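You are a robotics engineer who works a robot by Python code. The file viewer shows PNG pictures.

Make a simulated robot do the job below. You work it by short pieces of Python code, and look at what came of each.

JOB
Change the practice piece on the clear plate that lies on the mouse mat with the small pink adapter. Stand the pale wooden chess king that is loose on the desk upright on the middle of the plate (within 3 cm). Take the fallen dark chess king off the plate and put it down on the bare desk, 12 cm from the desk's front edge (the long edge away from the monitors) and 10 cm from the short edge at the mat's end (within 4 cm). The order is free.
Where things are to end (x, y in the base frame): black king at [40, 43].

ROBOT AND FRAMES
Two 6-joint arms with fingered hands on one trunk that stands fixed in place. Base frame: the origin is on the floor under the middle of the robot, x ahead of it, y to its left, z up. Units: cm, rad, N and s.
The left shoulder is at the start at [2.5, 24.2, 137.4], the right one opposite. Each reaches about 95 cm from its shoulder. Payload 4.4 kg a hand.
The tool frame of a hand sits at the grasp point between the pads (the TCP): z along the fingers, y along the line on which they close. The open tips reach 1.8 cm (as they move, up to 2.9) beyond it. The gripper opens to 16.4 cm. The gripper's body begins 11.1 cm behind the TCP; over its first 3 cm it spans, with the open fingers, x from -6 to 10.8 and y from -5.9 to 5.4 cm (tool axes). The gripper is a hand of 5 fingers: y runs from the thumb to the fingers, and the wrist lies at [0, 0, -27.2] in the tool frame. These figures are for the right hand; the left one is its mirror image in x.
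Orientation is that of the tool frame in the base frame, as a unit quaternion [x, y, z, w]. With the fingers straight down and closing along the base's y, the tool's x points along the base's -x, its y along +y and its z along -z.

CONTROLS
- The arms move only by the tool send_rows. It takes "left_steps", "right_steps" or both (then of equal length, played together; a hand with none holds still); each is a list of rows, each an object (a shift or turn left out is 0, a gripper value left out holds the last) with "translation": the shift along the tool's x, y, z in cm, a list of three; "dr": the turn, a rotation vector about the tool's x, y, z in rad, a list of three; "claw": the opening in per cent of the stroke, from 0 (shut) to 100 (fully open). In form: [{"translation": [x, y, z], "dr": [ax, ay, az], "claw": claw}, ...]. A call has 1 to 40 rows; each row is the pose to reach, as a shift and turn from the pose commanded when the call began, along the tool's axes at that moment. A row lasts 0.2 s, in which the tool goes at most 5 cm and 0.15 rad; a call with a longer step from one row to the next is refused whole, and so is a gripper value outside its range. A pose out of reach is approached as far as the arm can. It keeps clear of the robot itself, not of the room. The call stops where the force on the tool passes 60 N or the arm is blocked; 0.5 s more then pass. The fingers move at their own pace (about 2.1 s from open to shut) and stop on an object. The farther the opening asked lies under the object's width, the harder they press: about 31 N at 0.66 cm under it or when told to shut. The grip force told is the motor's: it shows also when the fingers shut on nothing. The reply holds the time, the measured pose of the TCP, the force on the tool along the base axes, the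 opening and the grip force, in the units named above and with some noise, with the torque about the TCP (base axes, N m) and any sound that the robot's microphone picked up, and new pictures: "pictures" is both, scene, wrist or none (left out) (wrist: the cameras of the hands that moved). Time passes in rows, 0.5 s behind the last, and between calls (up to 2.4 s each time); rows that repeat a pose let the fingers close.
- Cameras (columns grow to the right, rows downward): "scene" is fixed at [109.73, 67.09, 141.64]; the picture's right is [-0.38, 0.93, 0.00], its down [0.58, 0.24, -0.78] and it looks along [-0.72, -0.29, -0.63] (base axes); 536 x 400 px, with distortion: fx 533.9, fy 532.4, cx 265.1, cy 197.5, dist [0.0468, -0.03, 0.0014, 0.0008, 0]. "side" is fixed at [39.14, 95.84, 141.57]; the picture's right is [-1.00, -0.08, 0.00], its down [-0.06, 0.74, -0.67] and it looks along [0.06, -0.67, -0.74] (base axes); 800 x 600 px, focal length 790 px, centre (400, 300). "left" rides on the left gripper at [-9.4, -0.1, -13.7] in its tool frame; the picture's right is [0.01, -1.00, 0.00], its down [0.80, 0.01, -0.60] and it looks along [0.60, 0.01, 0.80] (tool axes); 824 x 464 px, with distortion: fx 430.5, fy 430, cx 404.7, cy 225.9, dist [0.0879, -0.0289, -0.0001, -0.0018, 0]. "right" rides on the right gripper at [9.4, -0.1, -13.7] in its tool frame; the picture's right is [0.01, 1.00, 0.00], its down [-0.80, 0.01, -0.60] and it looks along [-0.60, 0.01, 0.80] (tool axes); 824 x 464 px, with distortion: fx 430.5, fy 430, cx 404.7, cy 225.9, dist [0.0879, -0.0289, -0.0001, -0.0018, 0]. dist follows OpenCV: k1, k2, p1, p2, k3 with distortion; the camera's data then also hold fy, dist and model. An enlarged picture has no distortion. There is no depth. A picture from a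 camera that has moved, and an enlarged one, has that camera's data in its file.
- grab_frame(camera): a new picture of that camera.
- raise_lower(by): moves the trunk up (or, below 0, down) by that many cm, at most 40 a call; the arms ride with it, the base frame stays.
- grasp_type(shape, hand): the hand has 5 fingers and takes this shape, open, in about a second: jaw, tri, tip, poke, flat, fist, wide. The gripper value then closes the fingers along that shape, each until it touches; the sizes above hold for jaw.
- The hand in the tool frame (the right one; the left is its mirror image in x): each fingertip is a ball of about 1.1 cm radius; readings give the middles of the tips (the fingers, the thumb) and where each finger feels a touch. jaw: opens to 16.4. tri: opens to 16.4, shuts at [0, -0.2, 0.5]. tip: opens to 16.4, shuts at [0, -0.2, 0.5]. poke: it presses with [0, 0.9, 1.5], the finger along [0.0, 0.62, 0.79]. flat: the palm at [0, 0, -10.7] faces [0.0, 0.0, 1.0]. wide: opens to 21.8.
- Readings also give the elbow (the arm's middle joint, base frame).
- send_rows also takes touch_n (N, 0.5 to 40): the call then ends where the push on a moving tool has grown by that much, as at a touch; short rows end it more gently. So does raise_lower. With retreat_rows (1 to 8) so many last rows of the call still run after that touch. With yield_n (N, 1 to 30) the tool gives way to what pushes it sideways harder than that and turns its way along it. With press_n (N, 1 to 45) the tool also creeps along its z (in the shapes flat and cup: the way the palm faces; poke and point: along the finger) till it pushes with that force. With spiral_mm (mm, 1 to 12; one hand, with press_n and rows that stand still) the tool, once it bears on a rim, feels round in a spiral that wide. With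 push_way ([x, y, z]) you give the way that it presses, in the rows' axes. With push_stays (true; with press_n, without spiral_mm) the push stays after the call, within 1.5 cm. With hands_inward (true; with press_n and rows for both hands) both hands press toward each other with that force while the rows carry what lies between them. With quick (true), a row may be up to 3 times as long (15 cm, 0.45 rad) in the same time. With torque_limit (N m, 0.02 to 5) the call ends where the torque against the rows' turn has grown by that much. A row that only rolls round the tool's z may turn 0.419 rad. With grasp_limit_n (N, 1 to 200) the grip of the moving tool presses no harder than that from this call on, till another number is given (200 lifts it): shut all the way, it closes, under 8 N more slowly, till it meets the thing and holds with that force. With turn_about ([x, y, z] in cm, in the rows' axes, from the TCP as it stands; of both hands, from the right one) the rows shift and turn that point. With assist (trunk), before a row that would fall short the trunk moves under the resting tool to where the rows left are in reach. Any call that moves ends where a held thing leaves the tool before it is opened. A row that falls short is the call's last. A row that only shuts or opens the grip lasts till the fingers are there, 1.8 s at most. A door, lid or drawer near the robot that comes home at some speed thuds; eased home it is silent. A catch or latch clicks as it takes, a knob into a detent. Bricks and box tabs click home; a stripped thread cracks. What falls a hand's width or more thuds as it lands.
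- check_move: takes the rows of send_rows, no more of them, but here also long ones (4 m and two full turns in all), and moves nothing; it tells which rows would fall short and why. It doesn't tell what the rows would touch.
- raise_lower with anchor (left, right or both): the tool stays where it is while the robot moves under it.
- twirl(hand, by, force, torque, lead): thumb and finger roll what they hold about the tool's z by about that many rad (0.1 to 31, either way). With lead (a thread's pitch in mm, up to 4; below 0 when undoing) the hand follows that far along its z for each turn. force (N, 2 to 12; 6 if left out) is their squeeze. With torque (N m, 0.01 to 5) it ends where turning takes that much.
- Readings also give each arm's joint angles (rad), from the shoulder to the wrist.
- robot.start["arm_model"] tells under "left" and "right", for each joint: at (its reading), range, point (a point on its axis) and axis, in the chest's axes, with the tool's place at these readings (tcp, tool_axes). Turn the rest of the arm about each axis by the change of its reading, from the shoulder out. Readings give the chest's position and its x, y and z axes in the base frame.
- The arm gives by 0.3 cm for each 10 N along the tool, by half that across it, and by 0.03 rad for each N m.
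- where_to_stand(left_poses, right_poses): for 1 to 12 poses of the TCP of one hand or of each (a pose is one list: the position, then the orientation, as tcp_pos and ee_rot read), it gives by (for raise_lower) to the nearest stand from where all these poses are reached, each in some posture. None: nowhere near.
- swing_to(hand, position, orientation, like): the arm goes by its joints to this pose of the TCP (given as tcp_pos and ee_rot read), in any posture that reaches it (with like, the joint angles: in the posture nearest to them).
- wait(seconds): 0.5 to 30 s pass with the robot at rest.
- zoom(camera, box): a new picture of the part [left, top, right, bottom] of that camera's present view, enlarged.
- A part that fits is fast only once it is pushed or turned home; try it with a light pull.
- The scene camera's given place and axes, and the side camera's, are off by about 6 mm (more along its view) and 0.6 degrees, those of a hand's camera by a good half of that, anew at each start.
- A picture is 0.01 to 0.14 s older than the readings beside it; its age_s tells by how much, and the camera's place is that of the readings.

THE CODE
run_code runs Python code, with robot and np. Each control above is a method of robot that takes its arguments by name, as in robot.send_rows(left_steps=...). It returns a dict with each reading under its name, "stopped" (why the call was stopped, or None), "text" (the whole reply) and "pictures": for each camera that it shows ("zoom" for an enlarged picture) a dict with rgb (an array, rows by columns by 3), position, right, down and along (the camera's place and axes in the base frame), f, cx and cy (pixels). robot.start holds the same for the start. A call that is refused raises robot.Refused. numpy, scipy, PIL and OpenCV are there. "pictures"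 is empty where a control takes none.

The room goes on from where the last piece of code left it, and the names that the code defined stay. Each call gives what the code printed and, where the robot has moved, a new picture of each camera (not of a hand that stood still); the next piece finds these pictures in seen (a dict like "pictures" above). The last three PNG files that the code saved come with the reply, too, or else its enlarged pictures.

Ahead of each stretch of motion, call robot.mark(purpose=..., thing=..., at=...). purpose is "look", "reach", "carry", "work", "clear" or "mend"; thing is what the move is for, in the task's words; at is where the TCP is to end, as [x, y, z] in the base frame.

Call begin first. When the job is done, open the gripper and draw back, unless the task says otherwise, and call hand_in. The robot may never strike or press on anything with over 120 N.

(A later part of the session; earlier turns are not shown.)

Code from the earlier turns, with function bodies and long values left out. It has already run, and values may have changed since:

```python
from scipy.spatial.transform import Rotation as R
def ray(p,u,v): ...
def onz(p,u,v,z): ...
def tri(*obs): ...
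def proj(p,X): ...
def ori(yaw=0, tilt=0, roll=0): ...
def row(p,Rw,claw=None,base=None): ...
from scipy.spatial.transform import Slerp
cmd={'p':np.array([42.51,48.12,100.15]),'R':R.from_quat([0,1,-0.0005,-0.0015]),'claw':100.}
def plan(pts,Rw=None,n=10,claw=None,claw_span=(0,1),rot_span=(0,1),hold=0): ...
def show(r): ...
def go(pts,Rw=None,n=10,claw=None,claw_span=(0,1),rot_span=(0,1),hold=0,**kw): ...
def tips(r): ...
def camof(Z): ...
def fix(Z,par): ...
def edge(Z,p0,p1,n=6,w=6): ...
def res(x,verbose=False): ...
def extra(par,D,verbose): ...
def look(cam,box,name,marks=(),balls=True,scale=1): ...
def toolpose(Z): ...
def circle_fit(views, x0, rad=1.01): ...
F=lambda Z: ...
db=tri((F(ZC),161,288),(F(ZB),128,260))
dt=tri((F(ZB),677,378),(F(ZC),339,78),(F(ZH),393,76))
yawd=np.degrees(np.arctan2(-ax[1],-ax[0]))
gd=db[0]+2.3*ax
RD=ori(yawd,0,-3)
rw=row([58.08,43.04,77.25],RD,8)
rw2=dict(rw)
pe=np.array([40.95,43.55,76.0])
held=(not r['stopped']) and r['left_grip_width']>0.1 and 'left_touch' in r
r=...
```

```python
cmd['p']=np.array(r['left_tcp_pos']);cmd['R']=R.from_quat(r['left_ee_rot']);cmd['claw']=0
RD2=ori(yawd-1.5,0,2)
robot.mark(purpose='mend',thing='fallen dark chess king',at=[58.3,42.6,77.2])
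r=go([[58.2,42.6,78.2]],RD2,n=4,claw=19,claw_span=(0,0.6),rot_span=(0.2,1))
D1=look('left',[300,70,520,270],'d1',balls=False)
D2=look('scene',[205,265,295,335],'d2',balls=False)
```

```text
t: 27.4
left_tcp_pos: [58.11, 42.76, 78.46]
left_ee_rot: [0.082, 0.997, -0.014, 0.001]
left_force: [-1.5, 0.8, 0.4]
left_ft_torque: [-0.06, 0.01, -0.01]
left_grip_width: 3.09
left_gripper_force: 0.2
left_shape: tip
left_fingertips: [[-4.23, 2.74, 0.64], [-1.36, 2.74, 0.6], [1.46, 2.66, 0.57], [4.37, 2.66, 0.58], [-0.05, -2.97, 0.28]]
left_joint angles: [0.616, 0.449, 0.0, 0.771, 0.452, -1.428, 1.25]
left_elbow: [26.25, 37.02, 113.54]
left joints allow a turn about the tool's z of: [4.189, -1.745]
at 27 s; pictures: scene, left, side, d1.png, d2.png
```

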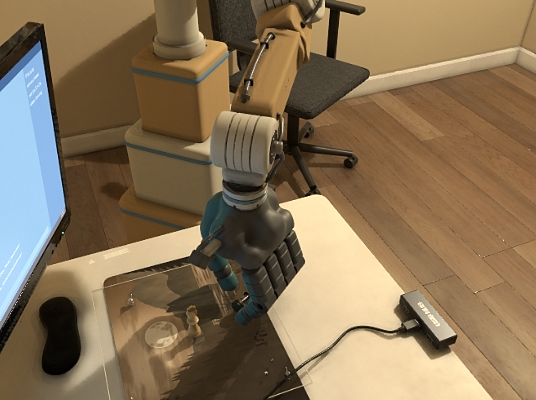

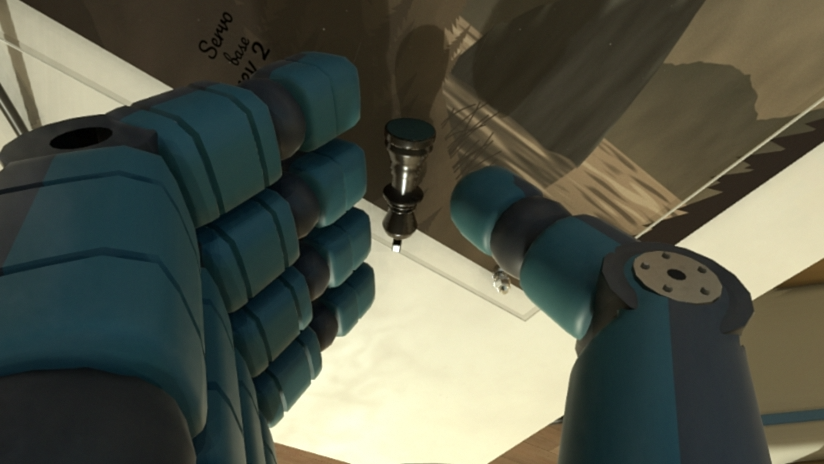

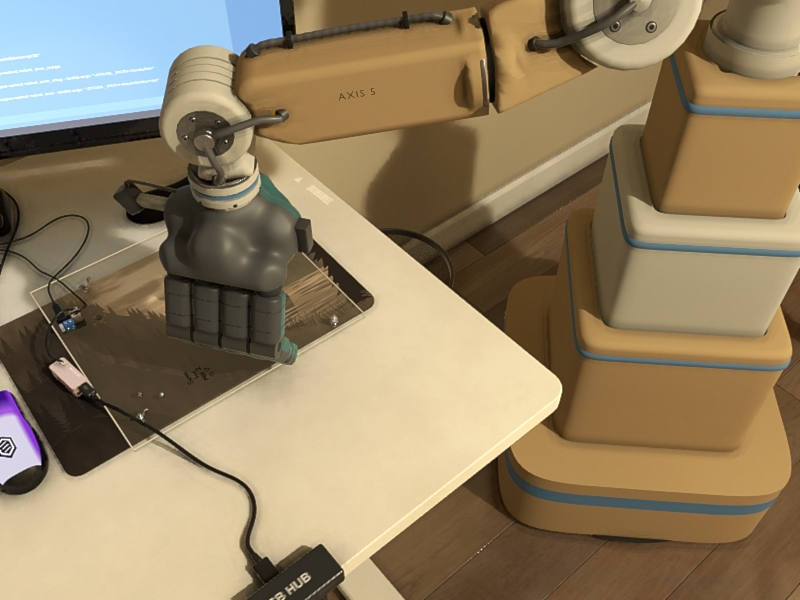

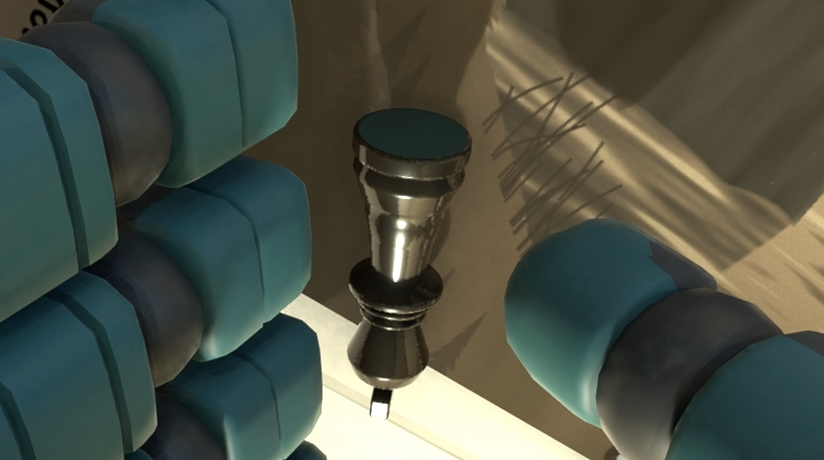

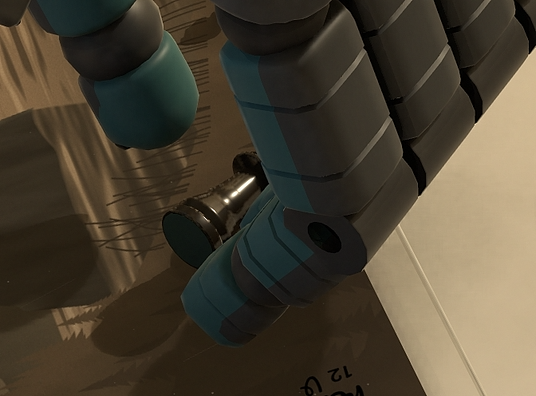

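```python
b2=onz(D1,412,132,76.6);h2=onz(D1,388,353,76.38);a2=(h2-b2)/np.linalg.norm(h2-b2);print(b2,h2,tri((D1,412,132),(D2,190,240)))
yaw2=np.degrees(np.arctan2(-a2[1],-a2[0]));g2=b2+2.1*a2;print(yaw2,g2,toolpose(seen['left'])[0])
RD2=ori(yaw2+2,0,2)
gx,gy=(g2-RD2.apply([0,-0.1,0.8]))[:2];print(gx,gy)
robot.mark(purpose='mend',thing='fallen dark chess king',at=[float(gx),float(gy),77.2])
zs=[78.05,77.85,77.65,77.5,77.4,77.3,77.2,77.1,77.0,76.9,76.8,76.7,76.6]
sl=Slerp([0,1],R.concatenate([cmd['R'],RD2]))
rows=[]
for i,z in enumerate(zs):
    k=min(1,(i+1)/3);xy=cmd['p'][:2]+(np.array([gx,gy])-cmd['p'][:2])*k
    rows.append(row([xy[0],xy[1],z],sl(k),19))
r=robot.send_rows(left_steps=rows,touch_n=3.0);show(r)
cmd['p']=np.array([gx,gy,r['left_tcp_pos'][2]]);cmd['R']=RD2
print(tips(r));print(robot.check_move(left_steps=[{}])['text'])
D1=look('left',[300,90,520,290],'d1',balls=True)
D2=look('scene',[205,265,295,335],'d2',balls=True)
D3=look('side',[230,310,320,385],'d3',balls=True)
```

```text
[60.65 42.12 76.6 ] [56.17 43.35 76.38] (array([60.56, 42.17, 76.59]), [0.09, 0.09])
-15.323472742784109 [58.62 42.68 76.5 ] [58.26 42.75 78.43]
58.65427975788004 42.79963013734759
t: 30.3
left_tcp_pos: [58.59, 42.92, 77.16]
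left_ee_rot: [0.114, 0.993, -0.017, -0.003]
left_force: [0.1, 0.7, -0.6]
left_ft_torque: [0.0, 0.02, 0.02]
left_grip_width: 3.18
left_gripper_force: 0.1
left_shape: tip
left_fingertips: [[-4.23, 2.74, 0.64], [-1.36, 2.74, 0.6], [1.46, 2.66, 0.57], [4.37, 2.66, 0.58], [-0.05, -2.97, 0.28]]
left_joint angles: [0.668, 0.442, 0.0, 0.637, 0.452, -1.363, 1.147]
left_elbow: [27.66, 36.33, 114.96]
left joints allow a turn about the tool's z of: [4.014, -1.745]
stopped in row 12 (left hand): the force on the tool changed by as much as was asked; the commanded pose now lies on the row's line, as far along as the tool got
[[63.32 44.61 76.42]
 [60.53 45.26 76.46]
 [57.76 45.82 76.5 ]
 [54.93 46.48 76.5 ]
 [57.96 40.01 76.98]]
every row is in reach
left fingertips at the last pose, as now bent (base frame): [[63.3, 44.5, 76.5], [60.5, 45.2, 76.5], [57.7, 45.8, 76.5], [54.9, 46.5, 76.4], [57.8, 40.0, 76.9]]
at 30 s; pictures: scene, left, side, d1.png, d2.png, d3.png
```

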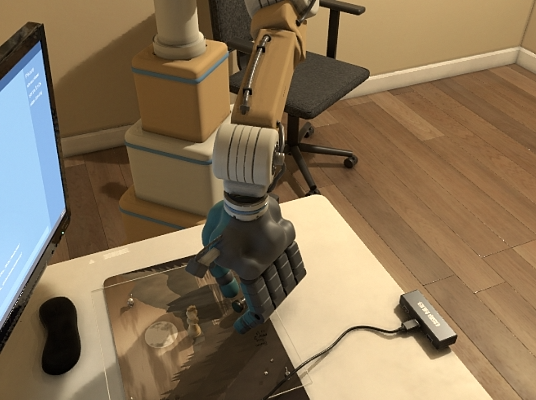

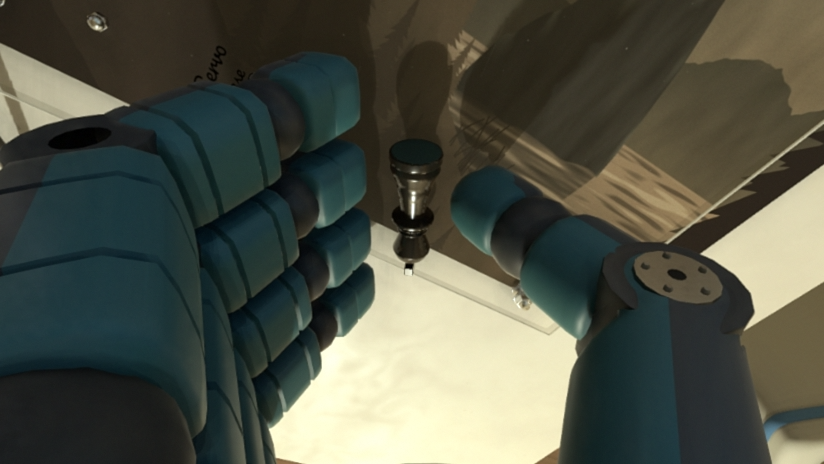

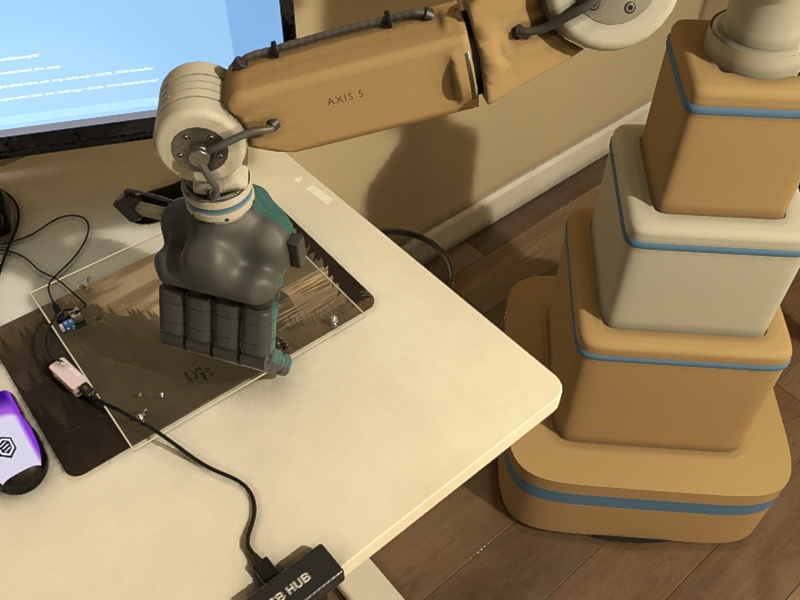

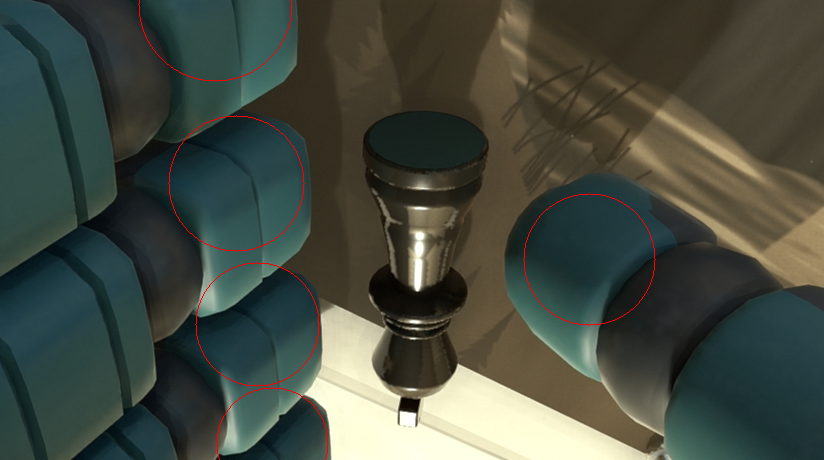

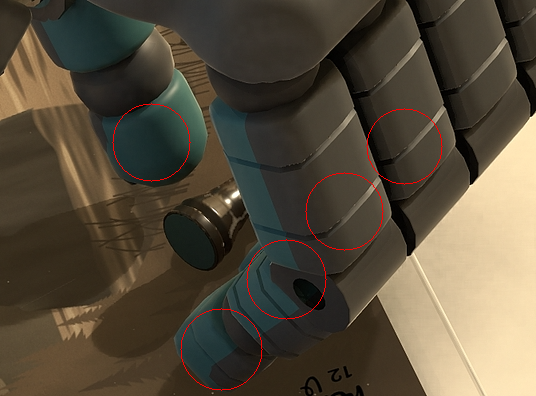

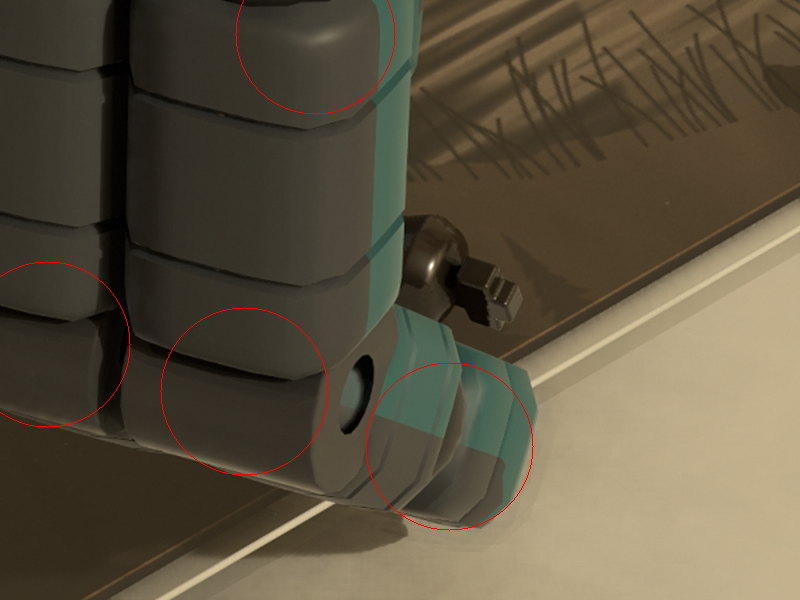

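```python
cmd['p']=np.array([58.53,42.83,77.15])
RD3=ori(yaw2+2,0,0.8);p3=np.array([58.52,42.72,77.13])
r=robot.send_rows(left_steps=[row(p3,RD3,11),row(p3,RD3,0),row(p3,RD3,0),row(p3,RD3,0)],grasp_limit_n=7);show(r)
cmd['p']=p3;cmd['R']=RD3;cmd['claw']=0
print(tips(r))
D1=look('left',[300,90,520,290],'d1',balls=False)
```

```text
t: 32.0
left_tcp_pos: [58.58, 42.87, 77.13]
left_ee_rot: [0.114, 0.993, -0.006, 0.001]
left_force: [0.8, 0.6, 1.6]
left_mean force: [0.02, 0.55, 1.57]
left_ft_torque: [0.01, 0.01, 0.0]
left_grip_width: 0.93
left_gripper_force: 0.0
left_shape: tip
left_fingertips: [[-4.29, 1.31, 0.69], [-1.35, 1.31, 0.72], [1.4, 1.24, 0.68], [4.25, 1.34, 0.72], [-0.04, -2.23, 0.44]]
left_touch: [-, [-1.52, 0.45, 0.84], [1.06, 0.46, 0.96], -, [-0.44, -1.12, 1.01]]
left_joint angles: [0.649, 0.435, 0.0, 0.681, 0.424, -1.37, 1.169]
left_elbow: [27.09, 35.97, 114.18]
left joints allow a turn about the tool's z of: [4.014, -1.745]
[[63.06 43.17 76.44]
 [60.19 43.83 76.4 ]
 [57.5  44.39 76.43]
 [54.74 45.13 76.38]
 [58.11 40.68 76.72]]
at 32 s; pictures: scene, left, side, d1.png
```

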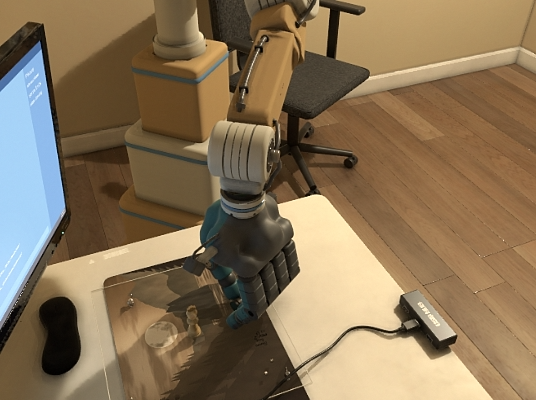

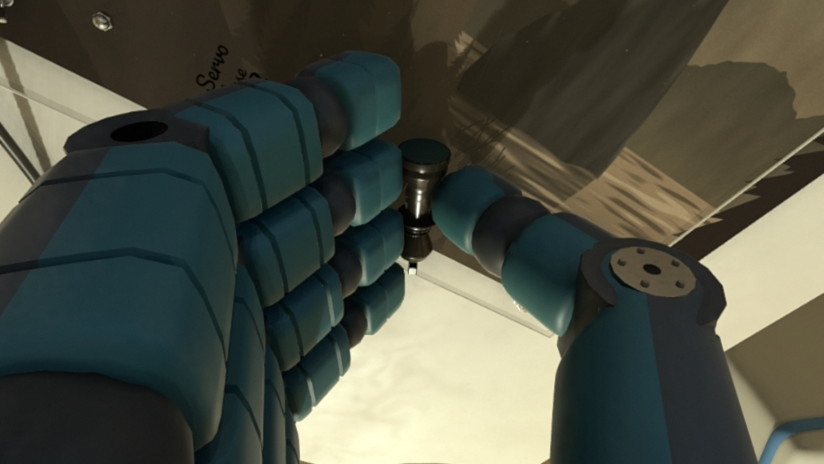

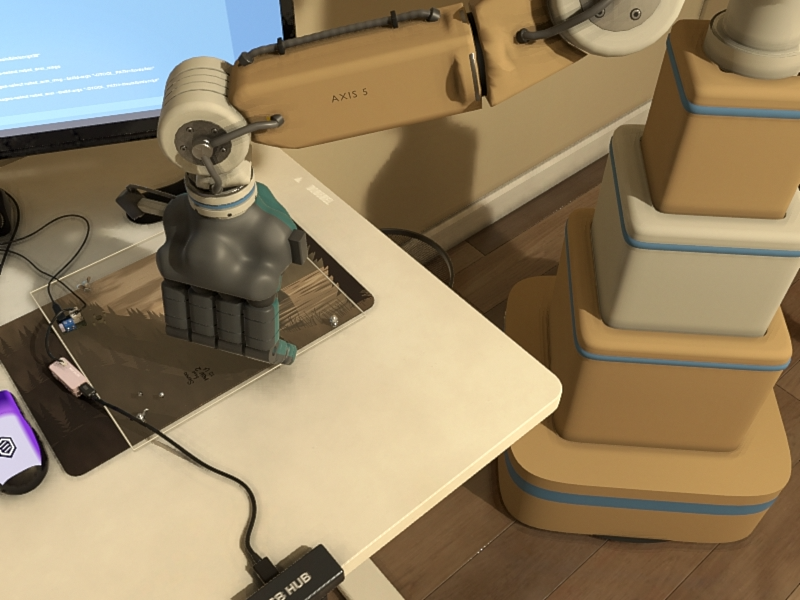

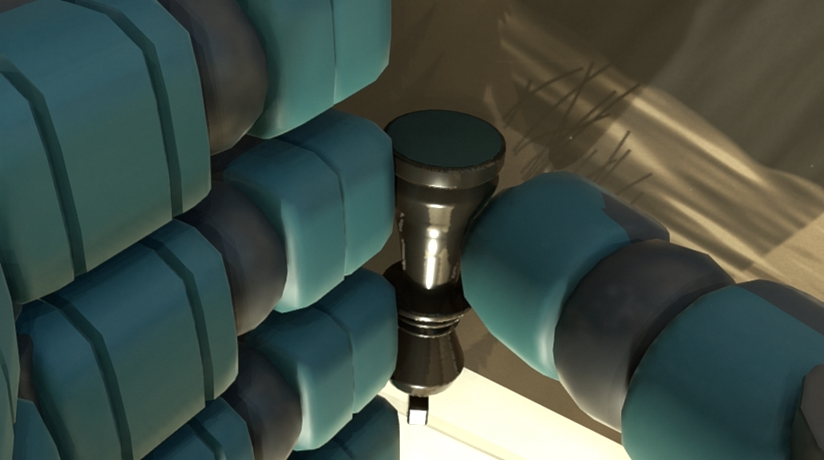

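```python
robot.mark(purpose='carry',thing='fallen dark chess king',at=[41.0,43.5,75.9])
rows=[row(p3+[0,0,dz],RD3) for dz in (0.0,0.04,0.1,0.18,0.28,0.4)]
r=robot.send_rows(left_steps=rows);show(r)
if not r['stopped']: cmd['p']=p3+[0,0,0.4]
else: cmd['p']=np.array(r['left_tcp_pos'])
D1=look('left',[300,90,520,290],'d1',balls=False)
```

```text
t: 33.4
left_tcp_pos: [58.52, 42.77, 77.52]
left_ee_rot: [0.114, 0.993, -0.006, 0.001]
left_force: [-1.0, -0.8, 1.5]
left_ft_torque: [0.0, 0.0, 0.0]
left_grip_width: 0.64
left_gripper_force: 4.8
left_shape: tip
left_fingertips: [[-4.28, 1.09, 0.6], [-1.39, 1.15, 0.64], [1.36, 1.15, 0.59], [4.29, 1.13, 0.59], [0.05, -1.92, 0.26]]
left_touch: [-, [-1.42, 0.12, 1.02], [1.1, 0.26, 1.21], -, [-0.41, -1.02, 1.03]]
left_joint angles: [0.646, 0.435, 0.0, 0.698, 0.426, -1.384, 1.173]
left_elbow: [26.7, 36.31, 114.17]
left joints allow a turn about the tool's z of: [4.014, -1.745]
at 33 s; pictures: scene, side, d1.png
```

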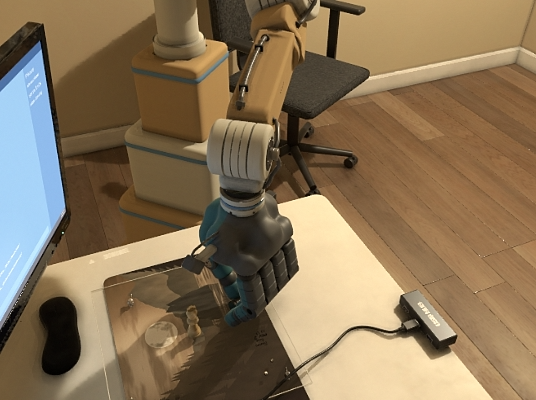

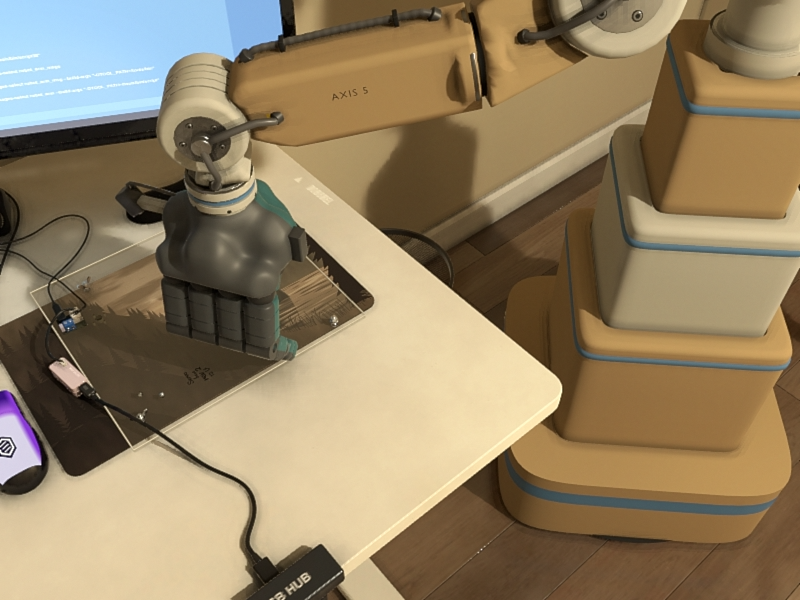

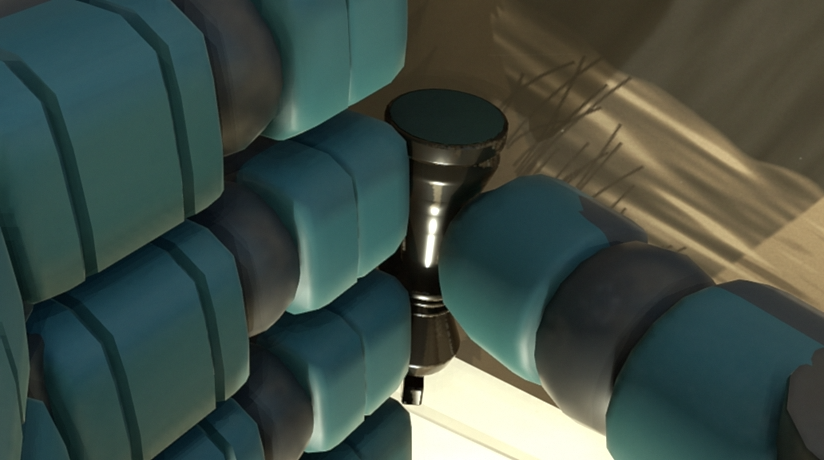

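```python
r=robot.wait(seconds=1.0);show(r)
D1=look('left',[300,90,520,290],'d1',balls=False)
D2=look('scene',[215,280,275,325],'d2',[b2],balls=False)
```

```text
t: 34.4
left_tcp_pos: [58.54, 42.79, 77.52]
left_ee_rot: [0.114, 0.993, -0.006, 0.001]
left_force: [-0.7, 0.3, 1.5]
left_mean force: [-0.27, 0.07, 1.65]
left_ft_torque: [-0.04, -0.01, 0.0]
left_grip_width: 0.64
left_gripper_force: 5.1
left_shape: tip
left_fingertips: [[-4.28, 1.09, 0.6], [-1.39, 1.15, 0.64], [1.36, 1.15, 0.59], [4.29, 1.13, 0.59], [0.05, -1.92, 0.26]]
left_touch: [-, [-1.54, 0.23, 1.01], [1.07, 0.26, 1.24], -, [-0.44, -0.98, 1.16]]
left_joint angles: [0.646, 0.436, 0.0, 0.696, 0.426, -1.382, 1.173]
left_elbow: [26.7, 36.31, 114.17]
at 34 s; pictures: scene, side, d1.png, d2.png
```

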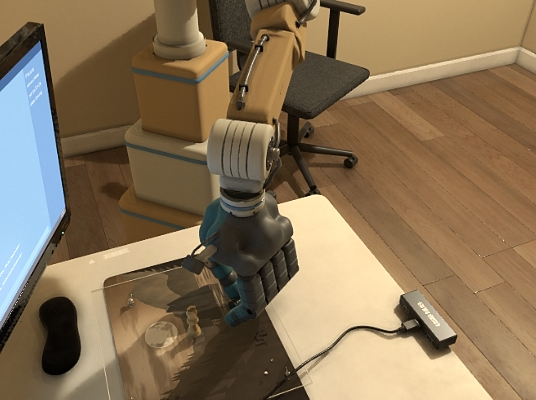

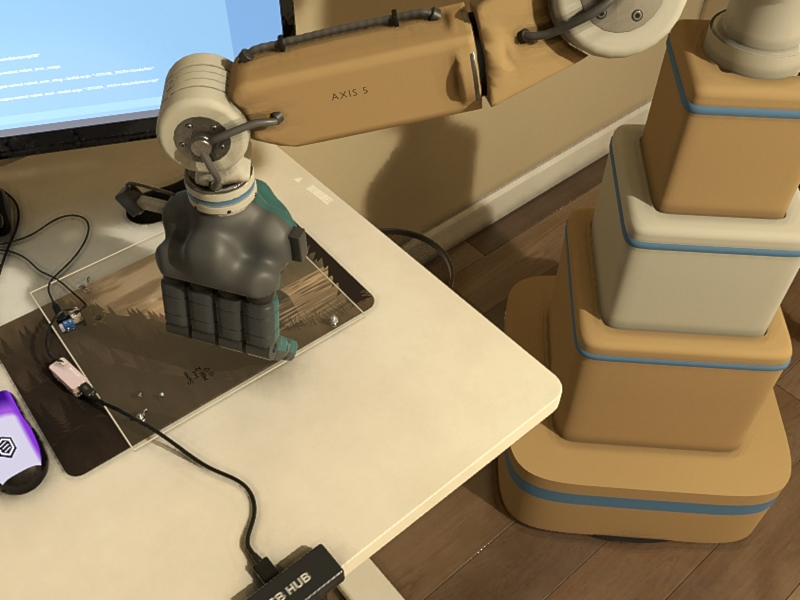

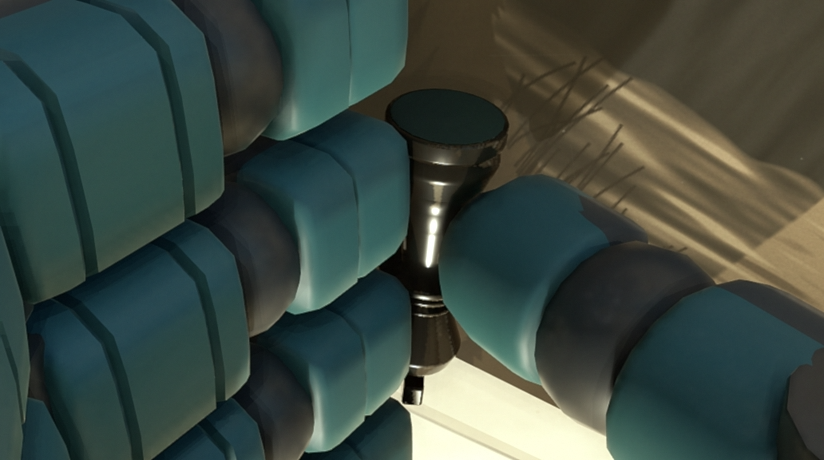

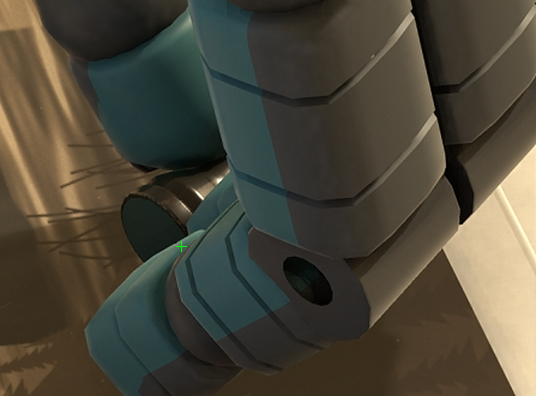

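```python
b3=onz(D1,448,117,76.6);h3=onz(D1,420,341,76.38);a3=(h3-b3)/np.linalg.norm(h3-b3);print(b3,h3,tri((D1,448,117),(D2,153,228)))
yaw3=np.degrees(np.arctan2(-a3[1],-a3[0]));g3=b3+1.2*a3;print(yaw3,g3,toolpose(robot.grab_frame(camera='left')['pictures']['left'])[0])
print('thumb was at s=',(np.array(r['left_tcp_pos'])-b3)@a3)
RD4=ori(yaw3+4,0,0.8)
p4=g3-RD4.apply([0,-0.3,0.8]);p4[2]=77.13;print(p4)
p4c=p4-np.array([0.02,0.08,0])
robot.mark(purpose='mend',thing='fallen dark chess king',at=[float(x) for x in p4])
sl=Slerp([0,1],R.concatenate([cmd['R'],RD4]));p0=cmd['p'].copy()
rows=[row(p0,cmd['R'],10),row(p0,cmd['R'],18)]
for k,z in ((0.3,77.52),(0.75,77.45),(1,77.3),(1,77.17),(1,77.13)):
    q=p0+(p4c-p0)*k;q[2]=z;rows.append(row(q,sl(k),18))
r=robot.send_rows(left_steps=rows);show(r)
cmd['p']=p4c;cmd['R']=RD4;cmd['claw']=18
print(tips(r))
D1=look('left',[300,90,520,290],'d1',balls=True)
```

```text
[60.78 41.51 76.6 ] [56.38 42.98 76.38] (array([60.82, 41.56, 76.9 ]), [0.12, 0.12])
-18.507565960317816 [59.65 41.89 76.54] [58.65 42.77 77.47]
thumb was at s= 2.486339123072204
[59.72 42.19 77.13]
t: 37.5
left_tcp_pos: [59.84, 42.3, 77.05]
left_ee_rot: [0.128, 0.992, -0.007, 0.001]
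left_force: [-0.3, 0.2, 2.3]
left_ft_torque: [-0.02, 0.09, -0.01]
left_grip_width: 2.97
left_gripper_force: 0.1
left_shape: tip
left_fingertips: [[-4.33, 2.61, 0.64], [-1.38, 2.52, 0.61], [1.34, 2.64, 0.56], [4.28, 2.63, 0.62], [-0.01, -2.94, 0.42]]
left_touch: [-, -, -, [4.38, 2.77, 1.88], [0.44, -3.09, 1.99]]
left_joint angles: [0.714, 0.421, 0.0, 0.569, 0.417, -1.323, 1.124]
left_elbow: [28.69, 35.44, 115.33]
left joints allow a turn about the tool's z of: [4.014, -1.92]
[[64.69 43.72 76.39]
 [61.81 44.38 76.41]
 [59.21 45.19 76.45]
 [56.37 45.92 76.38]
 [59.1  39.45 76.67]]
at 38 s; pictures: scene, left, side, d1.png
```

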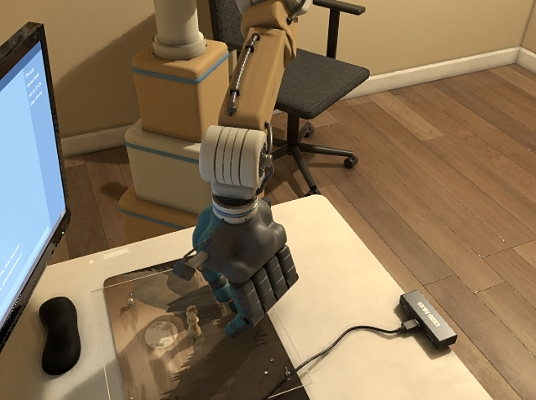

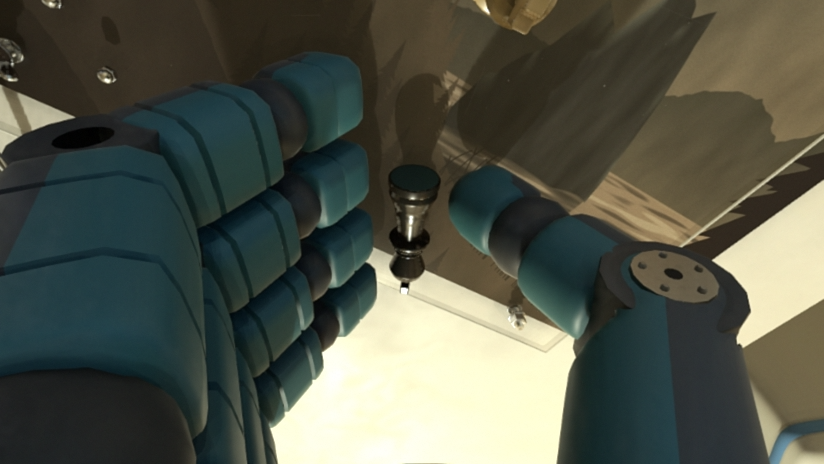

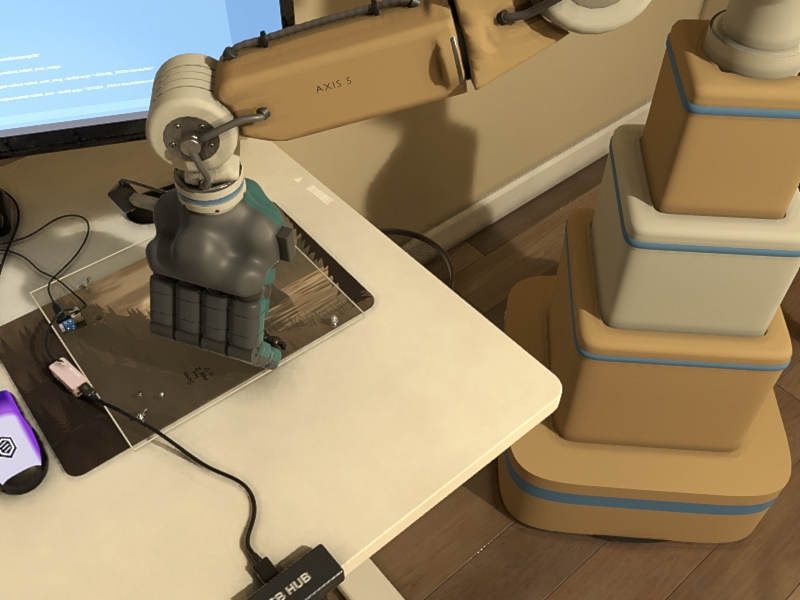

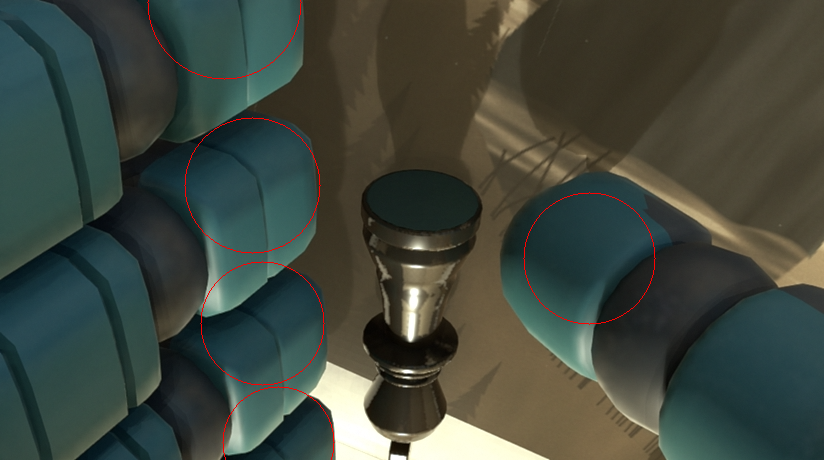

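```python
rows=[{'claw':0},{'claw':0},{'claw':0},{'claw':0}]
r=robot.send_rows(left_steps=rows,grasp_limit_n=10);show(r);cmd['claw']=0
print(tips(r))
D1=look('left',[300,110,520,310],'d1',balls=False)
```

```text
t: 38.8
left_tcp_pos: [59.77, 42.37, 77.12]
left_ee_rot: [0.128, 0.992, -0.007, 0.001]
left_force: [0.1, 0.1, 3.5]
left_mean force: [-0.29, -0.28, 2.65]
left_ft_torque: [-0.04, 0.02, -0.03]
left_grip_width: 0.98
left_gripper_force: 0.0
left_shape: tip
left_fingertips: [[-4.31, 1.52, 0.68], [-1.36, 1.51, 0.71], [1.38, 1.54, 0.68], [4.32, 1.49, 0.65], [0.03, -2.19, 0.37]]
left_touch: [-, [-0.84, 0.76, 0.94], -, [4.39, 0.98, 1.41], [0.1, -1.65, 1.4]]
left_joint angles: [0.717, 0.422, 0.0, 0.56, 0.419, -1.319, 1.121]
left_elbow: [28.59, 35.38, 115.72]
left joints allow a turn about the tool's z of: [4.014, -1.92]
[[64.32 42.74 76.44]
 [61.47 43.48 76.39]
 [58.83 44.2  76.41]
 [55.97 44.9  76.43]
 [59.19 40.25 76.78]]
at 39 s; pictures: scene, left, side, d1.png
```

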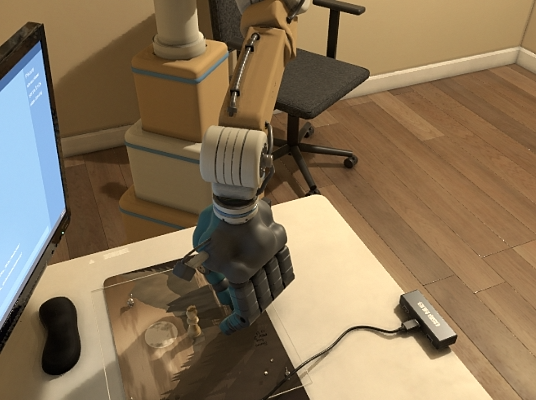

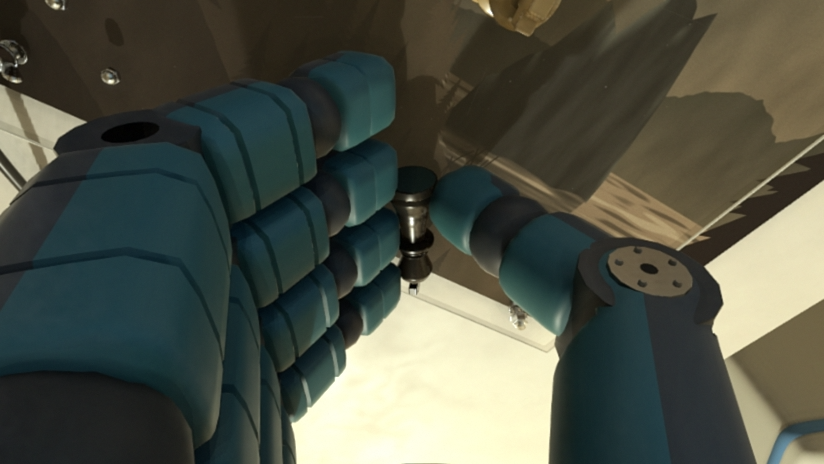

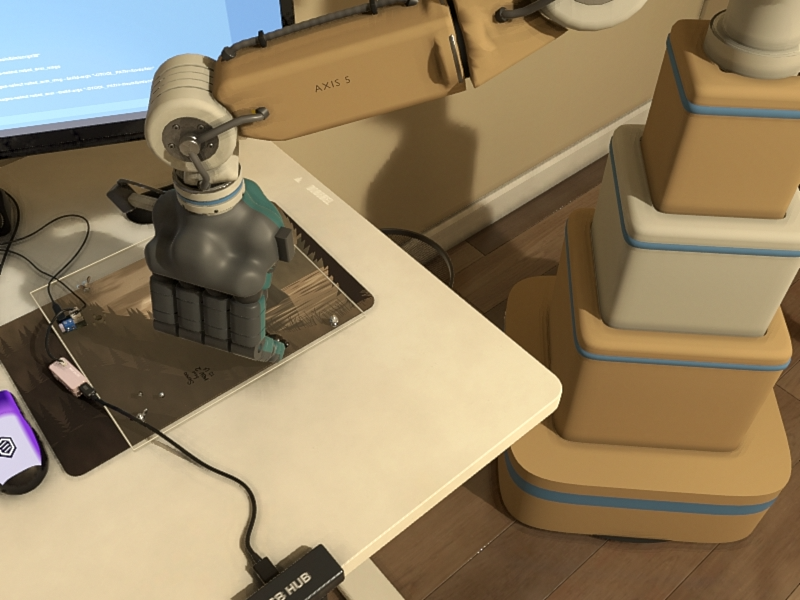

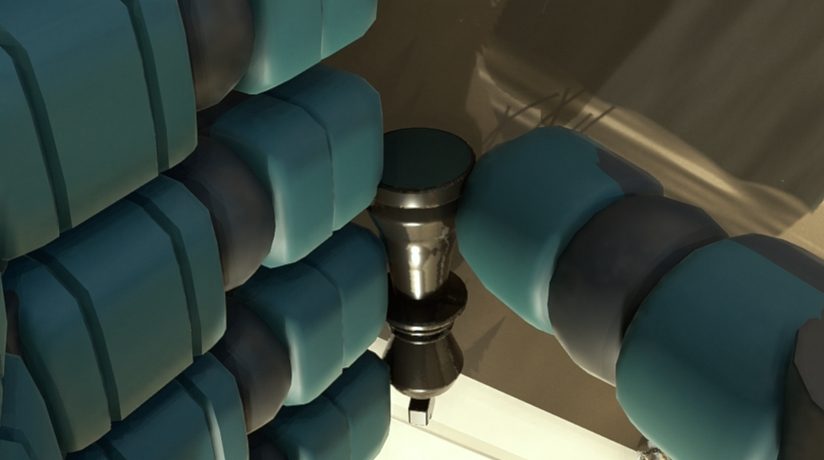

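```python
r=robot.wait(seconds=1.0);show(r)
D1=look('left',[300,110,520,310],'d1',balls=False)
```

```text
t: 39.8
left_tcp_pos: [59.87, 42.3, 77.06]
left_ee_rot: [0.128, 0.992, -0.006, 0.0]
left_force: [0.3, 0.1, 2.5]
left_mean force: [0.25, 0.91, 3.0]
left_ft_torque: [0.04, 0.06, -0.03]
left_grip_width: 0.72
left_gripper_force: 10.2
left_shape: tip
left_fingertips: [[-4.29, 1.09, 0.58], [-1.4, 1.06, 0.64], [1.4, 1.02, 0.58], [4.32, 1.17, 0.61], [0.02, -1.9, 0.15]]
left_touch: [-, [-0.54, 0.67, 0.76], [1.04, 0.46, 0.85], [4.41, 1.21, 1.98], [0.25, -0.79, 0.65]]
left_joint angles: [0.717, 0.421, 0.0, 0.56, 0.414, -1.319, 1.122]
left_elbow: [28.59, 35.38, 115.72]
at 40 s; pictures: scene, side, d1.png
```

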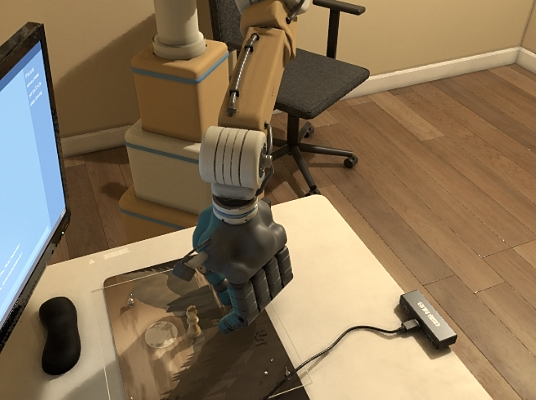

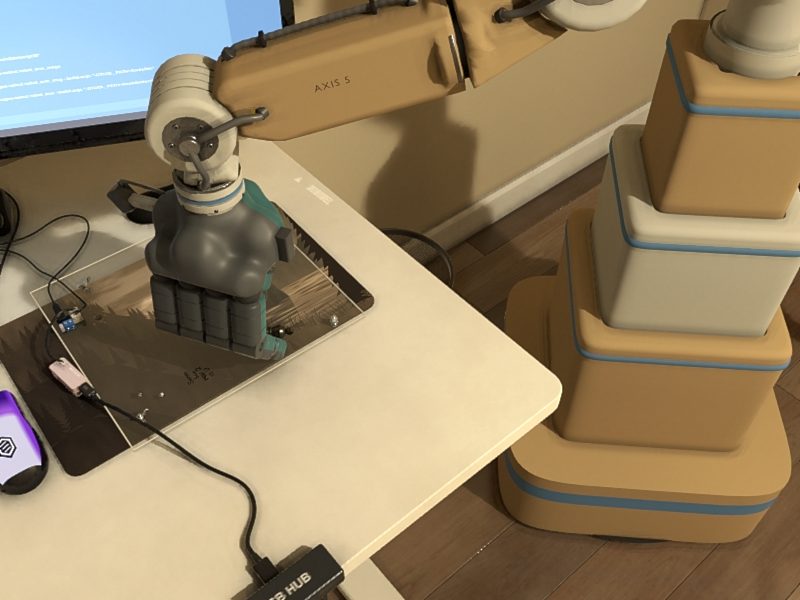

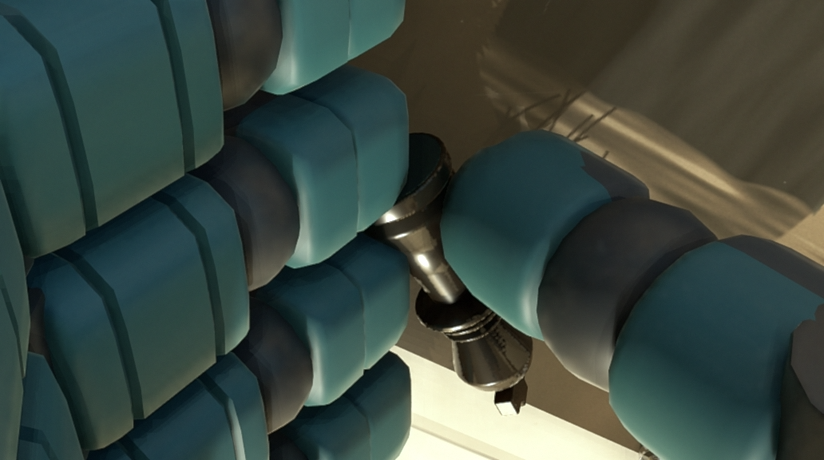

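```python
robot.mark(purpose='carry',thing='fallen dark chess king',at=[41.5,44.0,75.9])
p0=cmd['p'].copy()
rows=[row(p0+[0,0,dz],RD4) for dz in (0.08,0.22,0.42,0.65)]
r=robot.send_rows(left_steps=rows);show(r)
if not r['stopped']: cmd['p']=p0+[0,0,0.65]
else: cmd['p']=np.array(r['left_tcp_pos'])
D1=look('left',[300,110,520,310],'d1',balls=False)
```

```text
t: 41.6
left_tcp_pos: [59.64, 42.26, 77.9]
left_ee_rot: [0.128, 0.992, -0.006, 0.001]
left_force: [0.6, 0.5, 0.3]
left_ft_torque: [-0.03, -0.01, 0.0]
left_grip_width: 0.67
left_gripper_force: 6.8
left_shape: tip
left_fingertips: [[-4.29, 1.09, 0.58], [-1.4, 1.06, 0.64], [1.4, 1.02, 0.58], [4.32, 1.17, 0.61], [0.0, -1.95, 0.31]]
left_touch: [-, [-0.4, 0.72, 0.72], [0.88, 0.37, 0.76], -, [0.16, -0.77, 0.67]]
left_joint angles: [0.686, 0.426, 0.0, 0.644, 0.417, -1.365, 1.143]
left_elbow: [28.19, 35.66, 114.79]
left joints allow a turn about the tool's z of: [4.014, -1.745]
at 42 s; pictures: scene, left, side, d1.png
```

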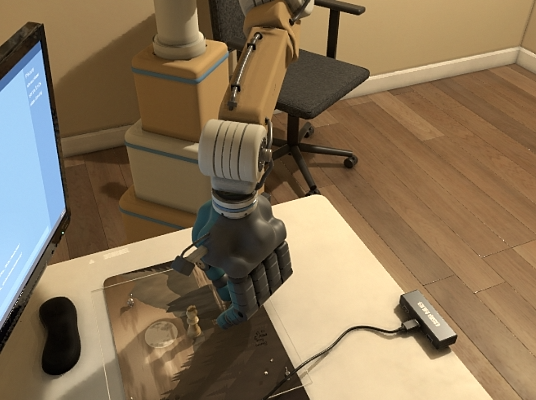

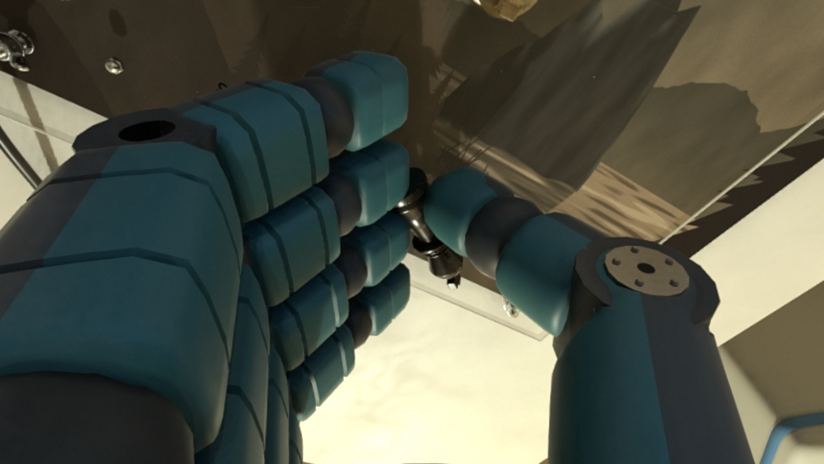

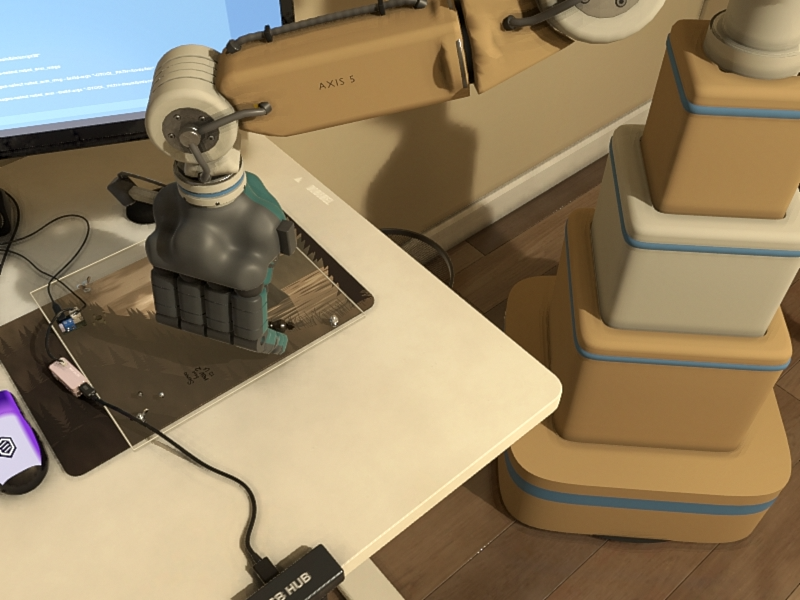

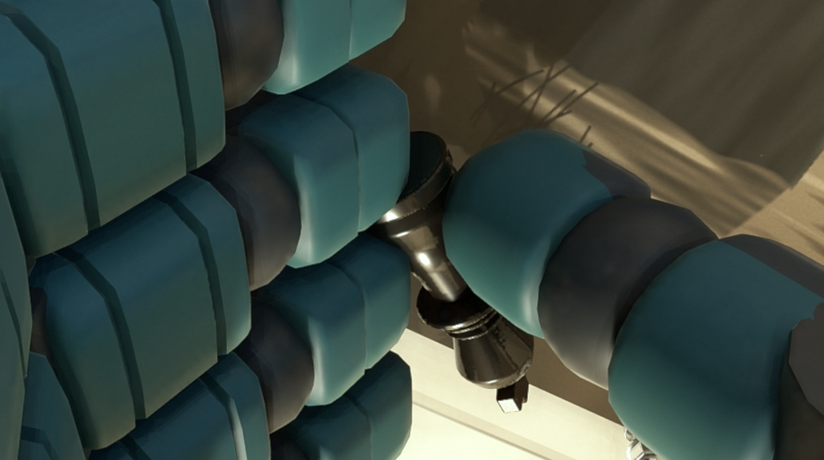

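```python
pe=np.array([41.65,43.65,75.85])
robot.mark(purpose='carry',thing='fallen dark chess king',at=[float(x) for x in pe])
r=go([[58.9,42.2,78.7],[56.0,42.5,79.3],[50.0,43.0,79.3],[44.2,43.45,78.4],[42.1,43.62,77.4],pe+[0,0,0.75]],RD4,n=14)
held=(not r['stopped']) and r['left_grip_width']>0.3 and 'left_touch' in r
print('held',held)
if held:
    rows=[row(pe+[0,0,dz],RD4) for dz in (0.55,0.4,0.27,0.15,0.05,-0.05,-0.15,-0.25,-0.35)]
    r=robot.send_rows(left_steps=rows,touch_n=2.0);show(r)
    cmd['p']=np.array([pe[0],pe[1],r['left_tcp_pos'][2]+0.05])
D1=look('left',[300,110,520,310],'d1',balls=False)
D3=look('side',[370,310,480,400],'d3',balls=False)
```

```text
t: 45.4
left_tcp_pos: [41.67, 43.89, 76.63]
left_ee_rot: [0.128, 0.992, -0.007, 0.002]
left_force: [0.5, 0.8, -0.2]
left_ft_torque: [0.01, 0.02, -0.02]
left_grip_width: 0.63
left_gripper_force: 6.4
left_shape: tip
left_fingertips: [[-4.29, 1.09, 0.58], [-1.4, 1.06, 0.64], [1.4, 1.02, 0.58], [4.32, 1.17, 0.61], [0.01, -2.03, 0.31]]
left_touch: [-, [-0.57, 0.64, 0.71], [0.89, 0.39, 0.82], -, [0.22, -0.94, 0.74]]
left_joint angles: [0.089, 0.52, 0.0, 1.475, 0.531, -1.562, 1.293]
left_elbow: [8.13, 41.58, 106.95]
left joints allow a turn about the tool's z of: [4.189, -1.571]
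held True
t: 47.1
left_tcp_pos: [41.59, 43.72, 76.03]
left_ee_rot: [0.128, 0.992, -0.007, 0.002]
left_force: [-0.3, 0.8, 0.4]
left_ft_torque: [-0.03, 0.03, -0.03]
left_grip_width: 0.64
left_gripper_force: 7.6
left_shape: tip
left_fingertips: [[-4.29, 1.09, 0.58], [-1.4, 1.06, 0.64], [1.4, 1.02, 0.58], [4.32, 1.17, 0.61], [-0.05, -1.87, 0.27]]
left_touch: [-, [-0.49, 0.53, 0.61], [0.86, 0.45, 0.82], -, [0.19, -0.77, 0.7]]
left_joint angles: [0.087, 0.511, 0.0, 1.463, 0.522, -1.55, 1.288]
left_elbow: [8.43, 41.41, 106.69]
left joints allow a turn about the tool's z of: [4.189, -1.571]
stopped in row 6 (left hand): the force on the tool changed by as much as was asked; the commanded pose now lies on the row's line, as far along as the tool got
at 47 s; pictures: scene, left, side, d1.png, d3.png
```

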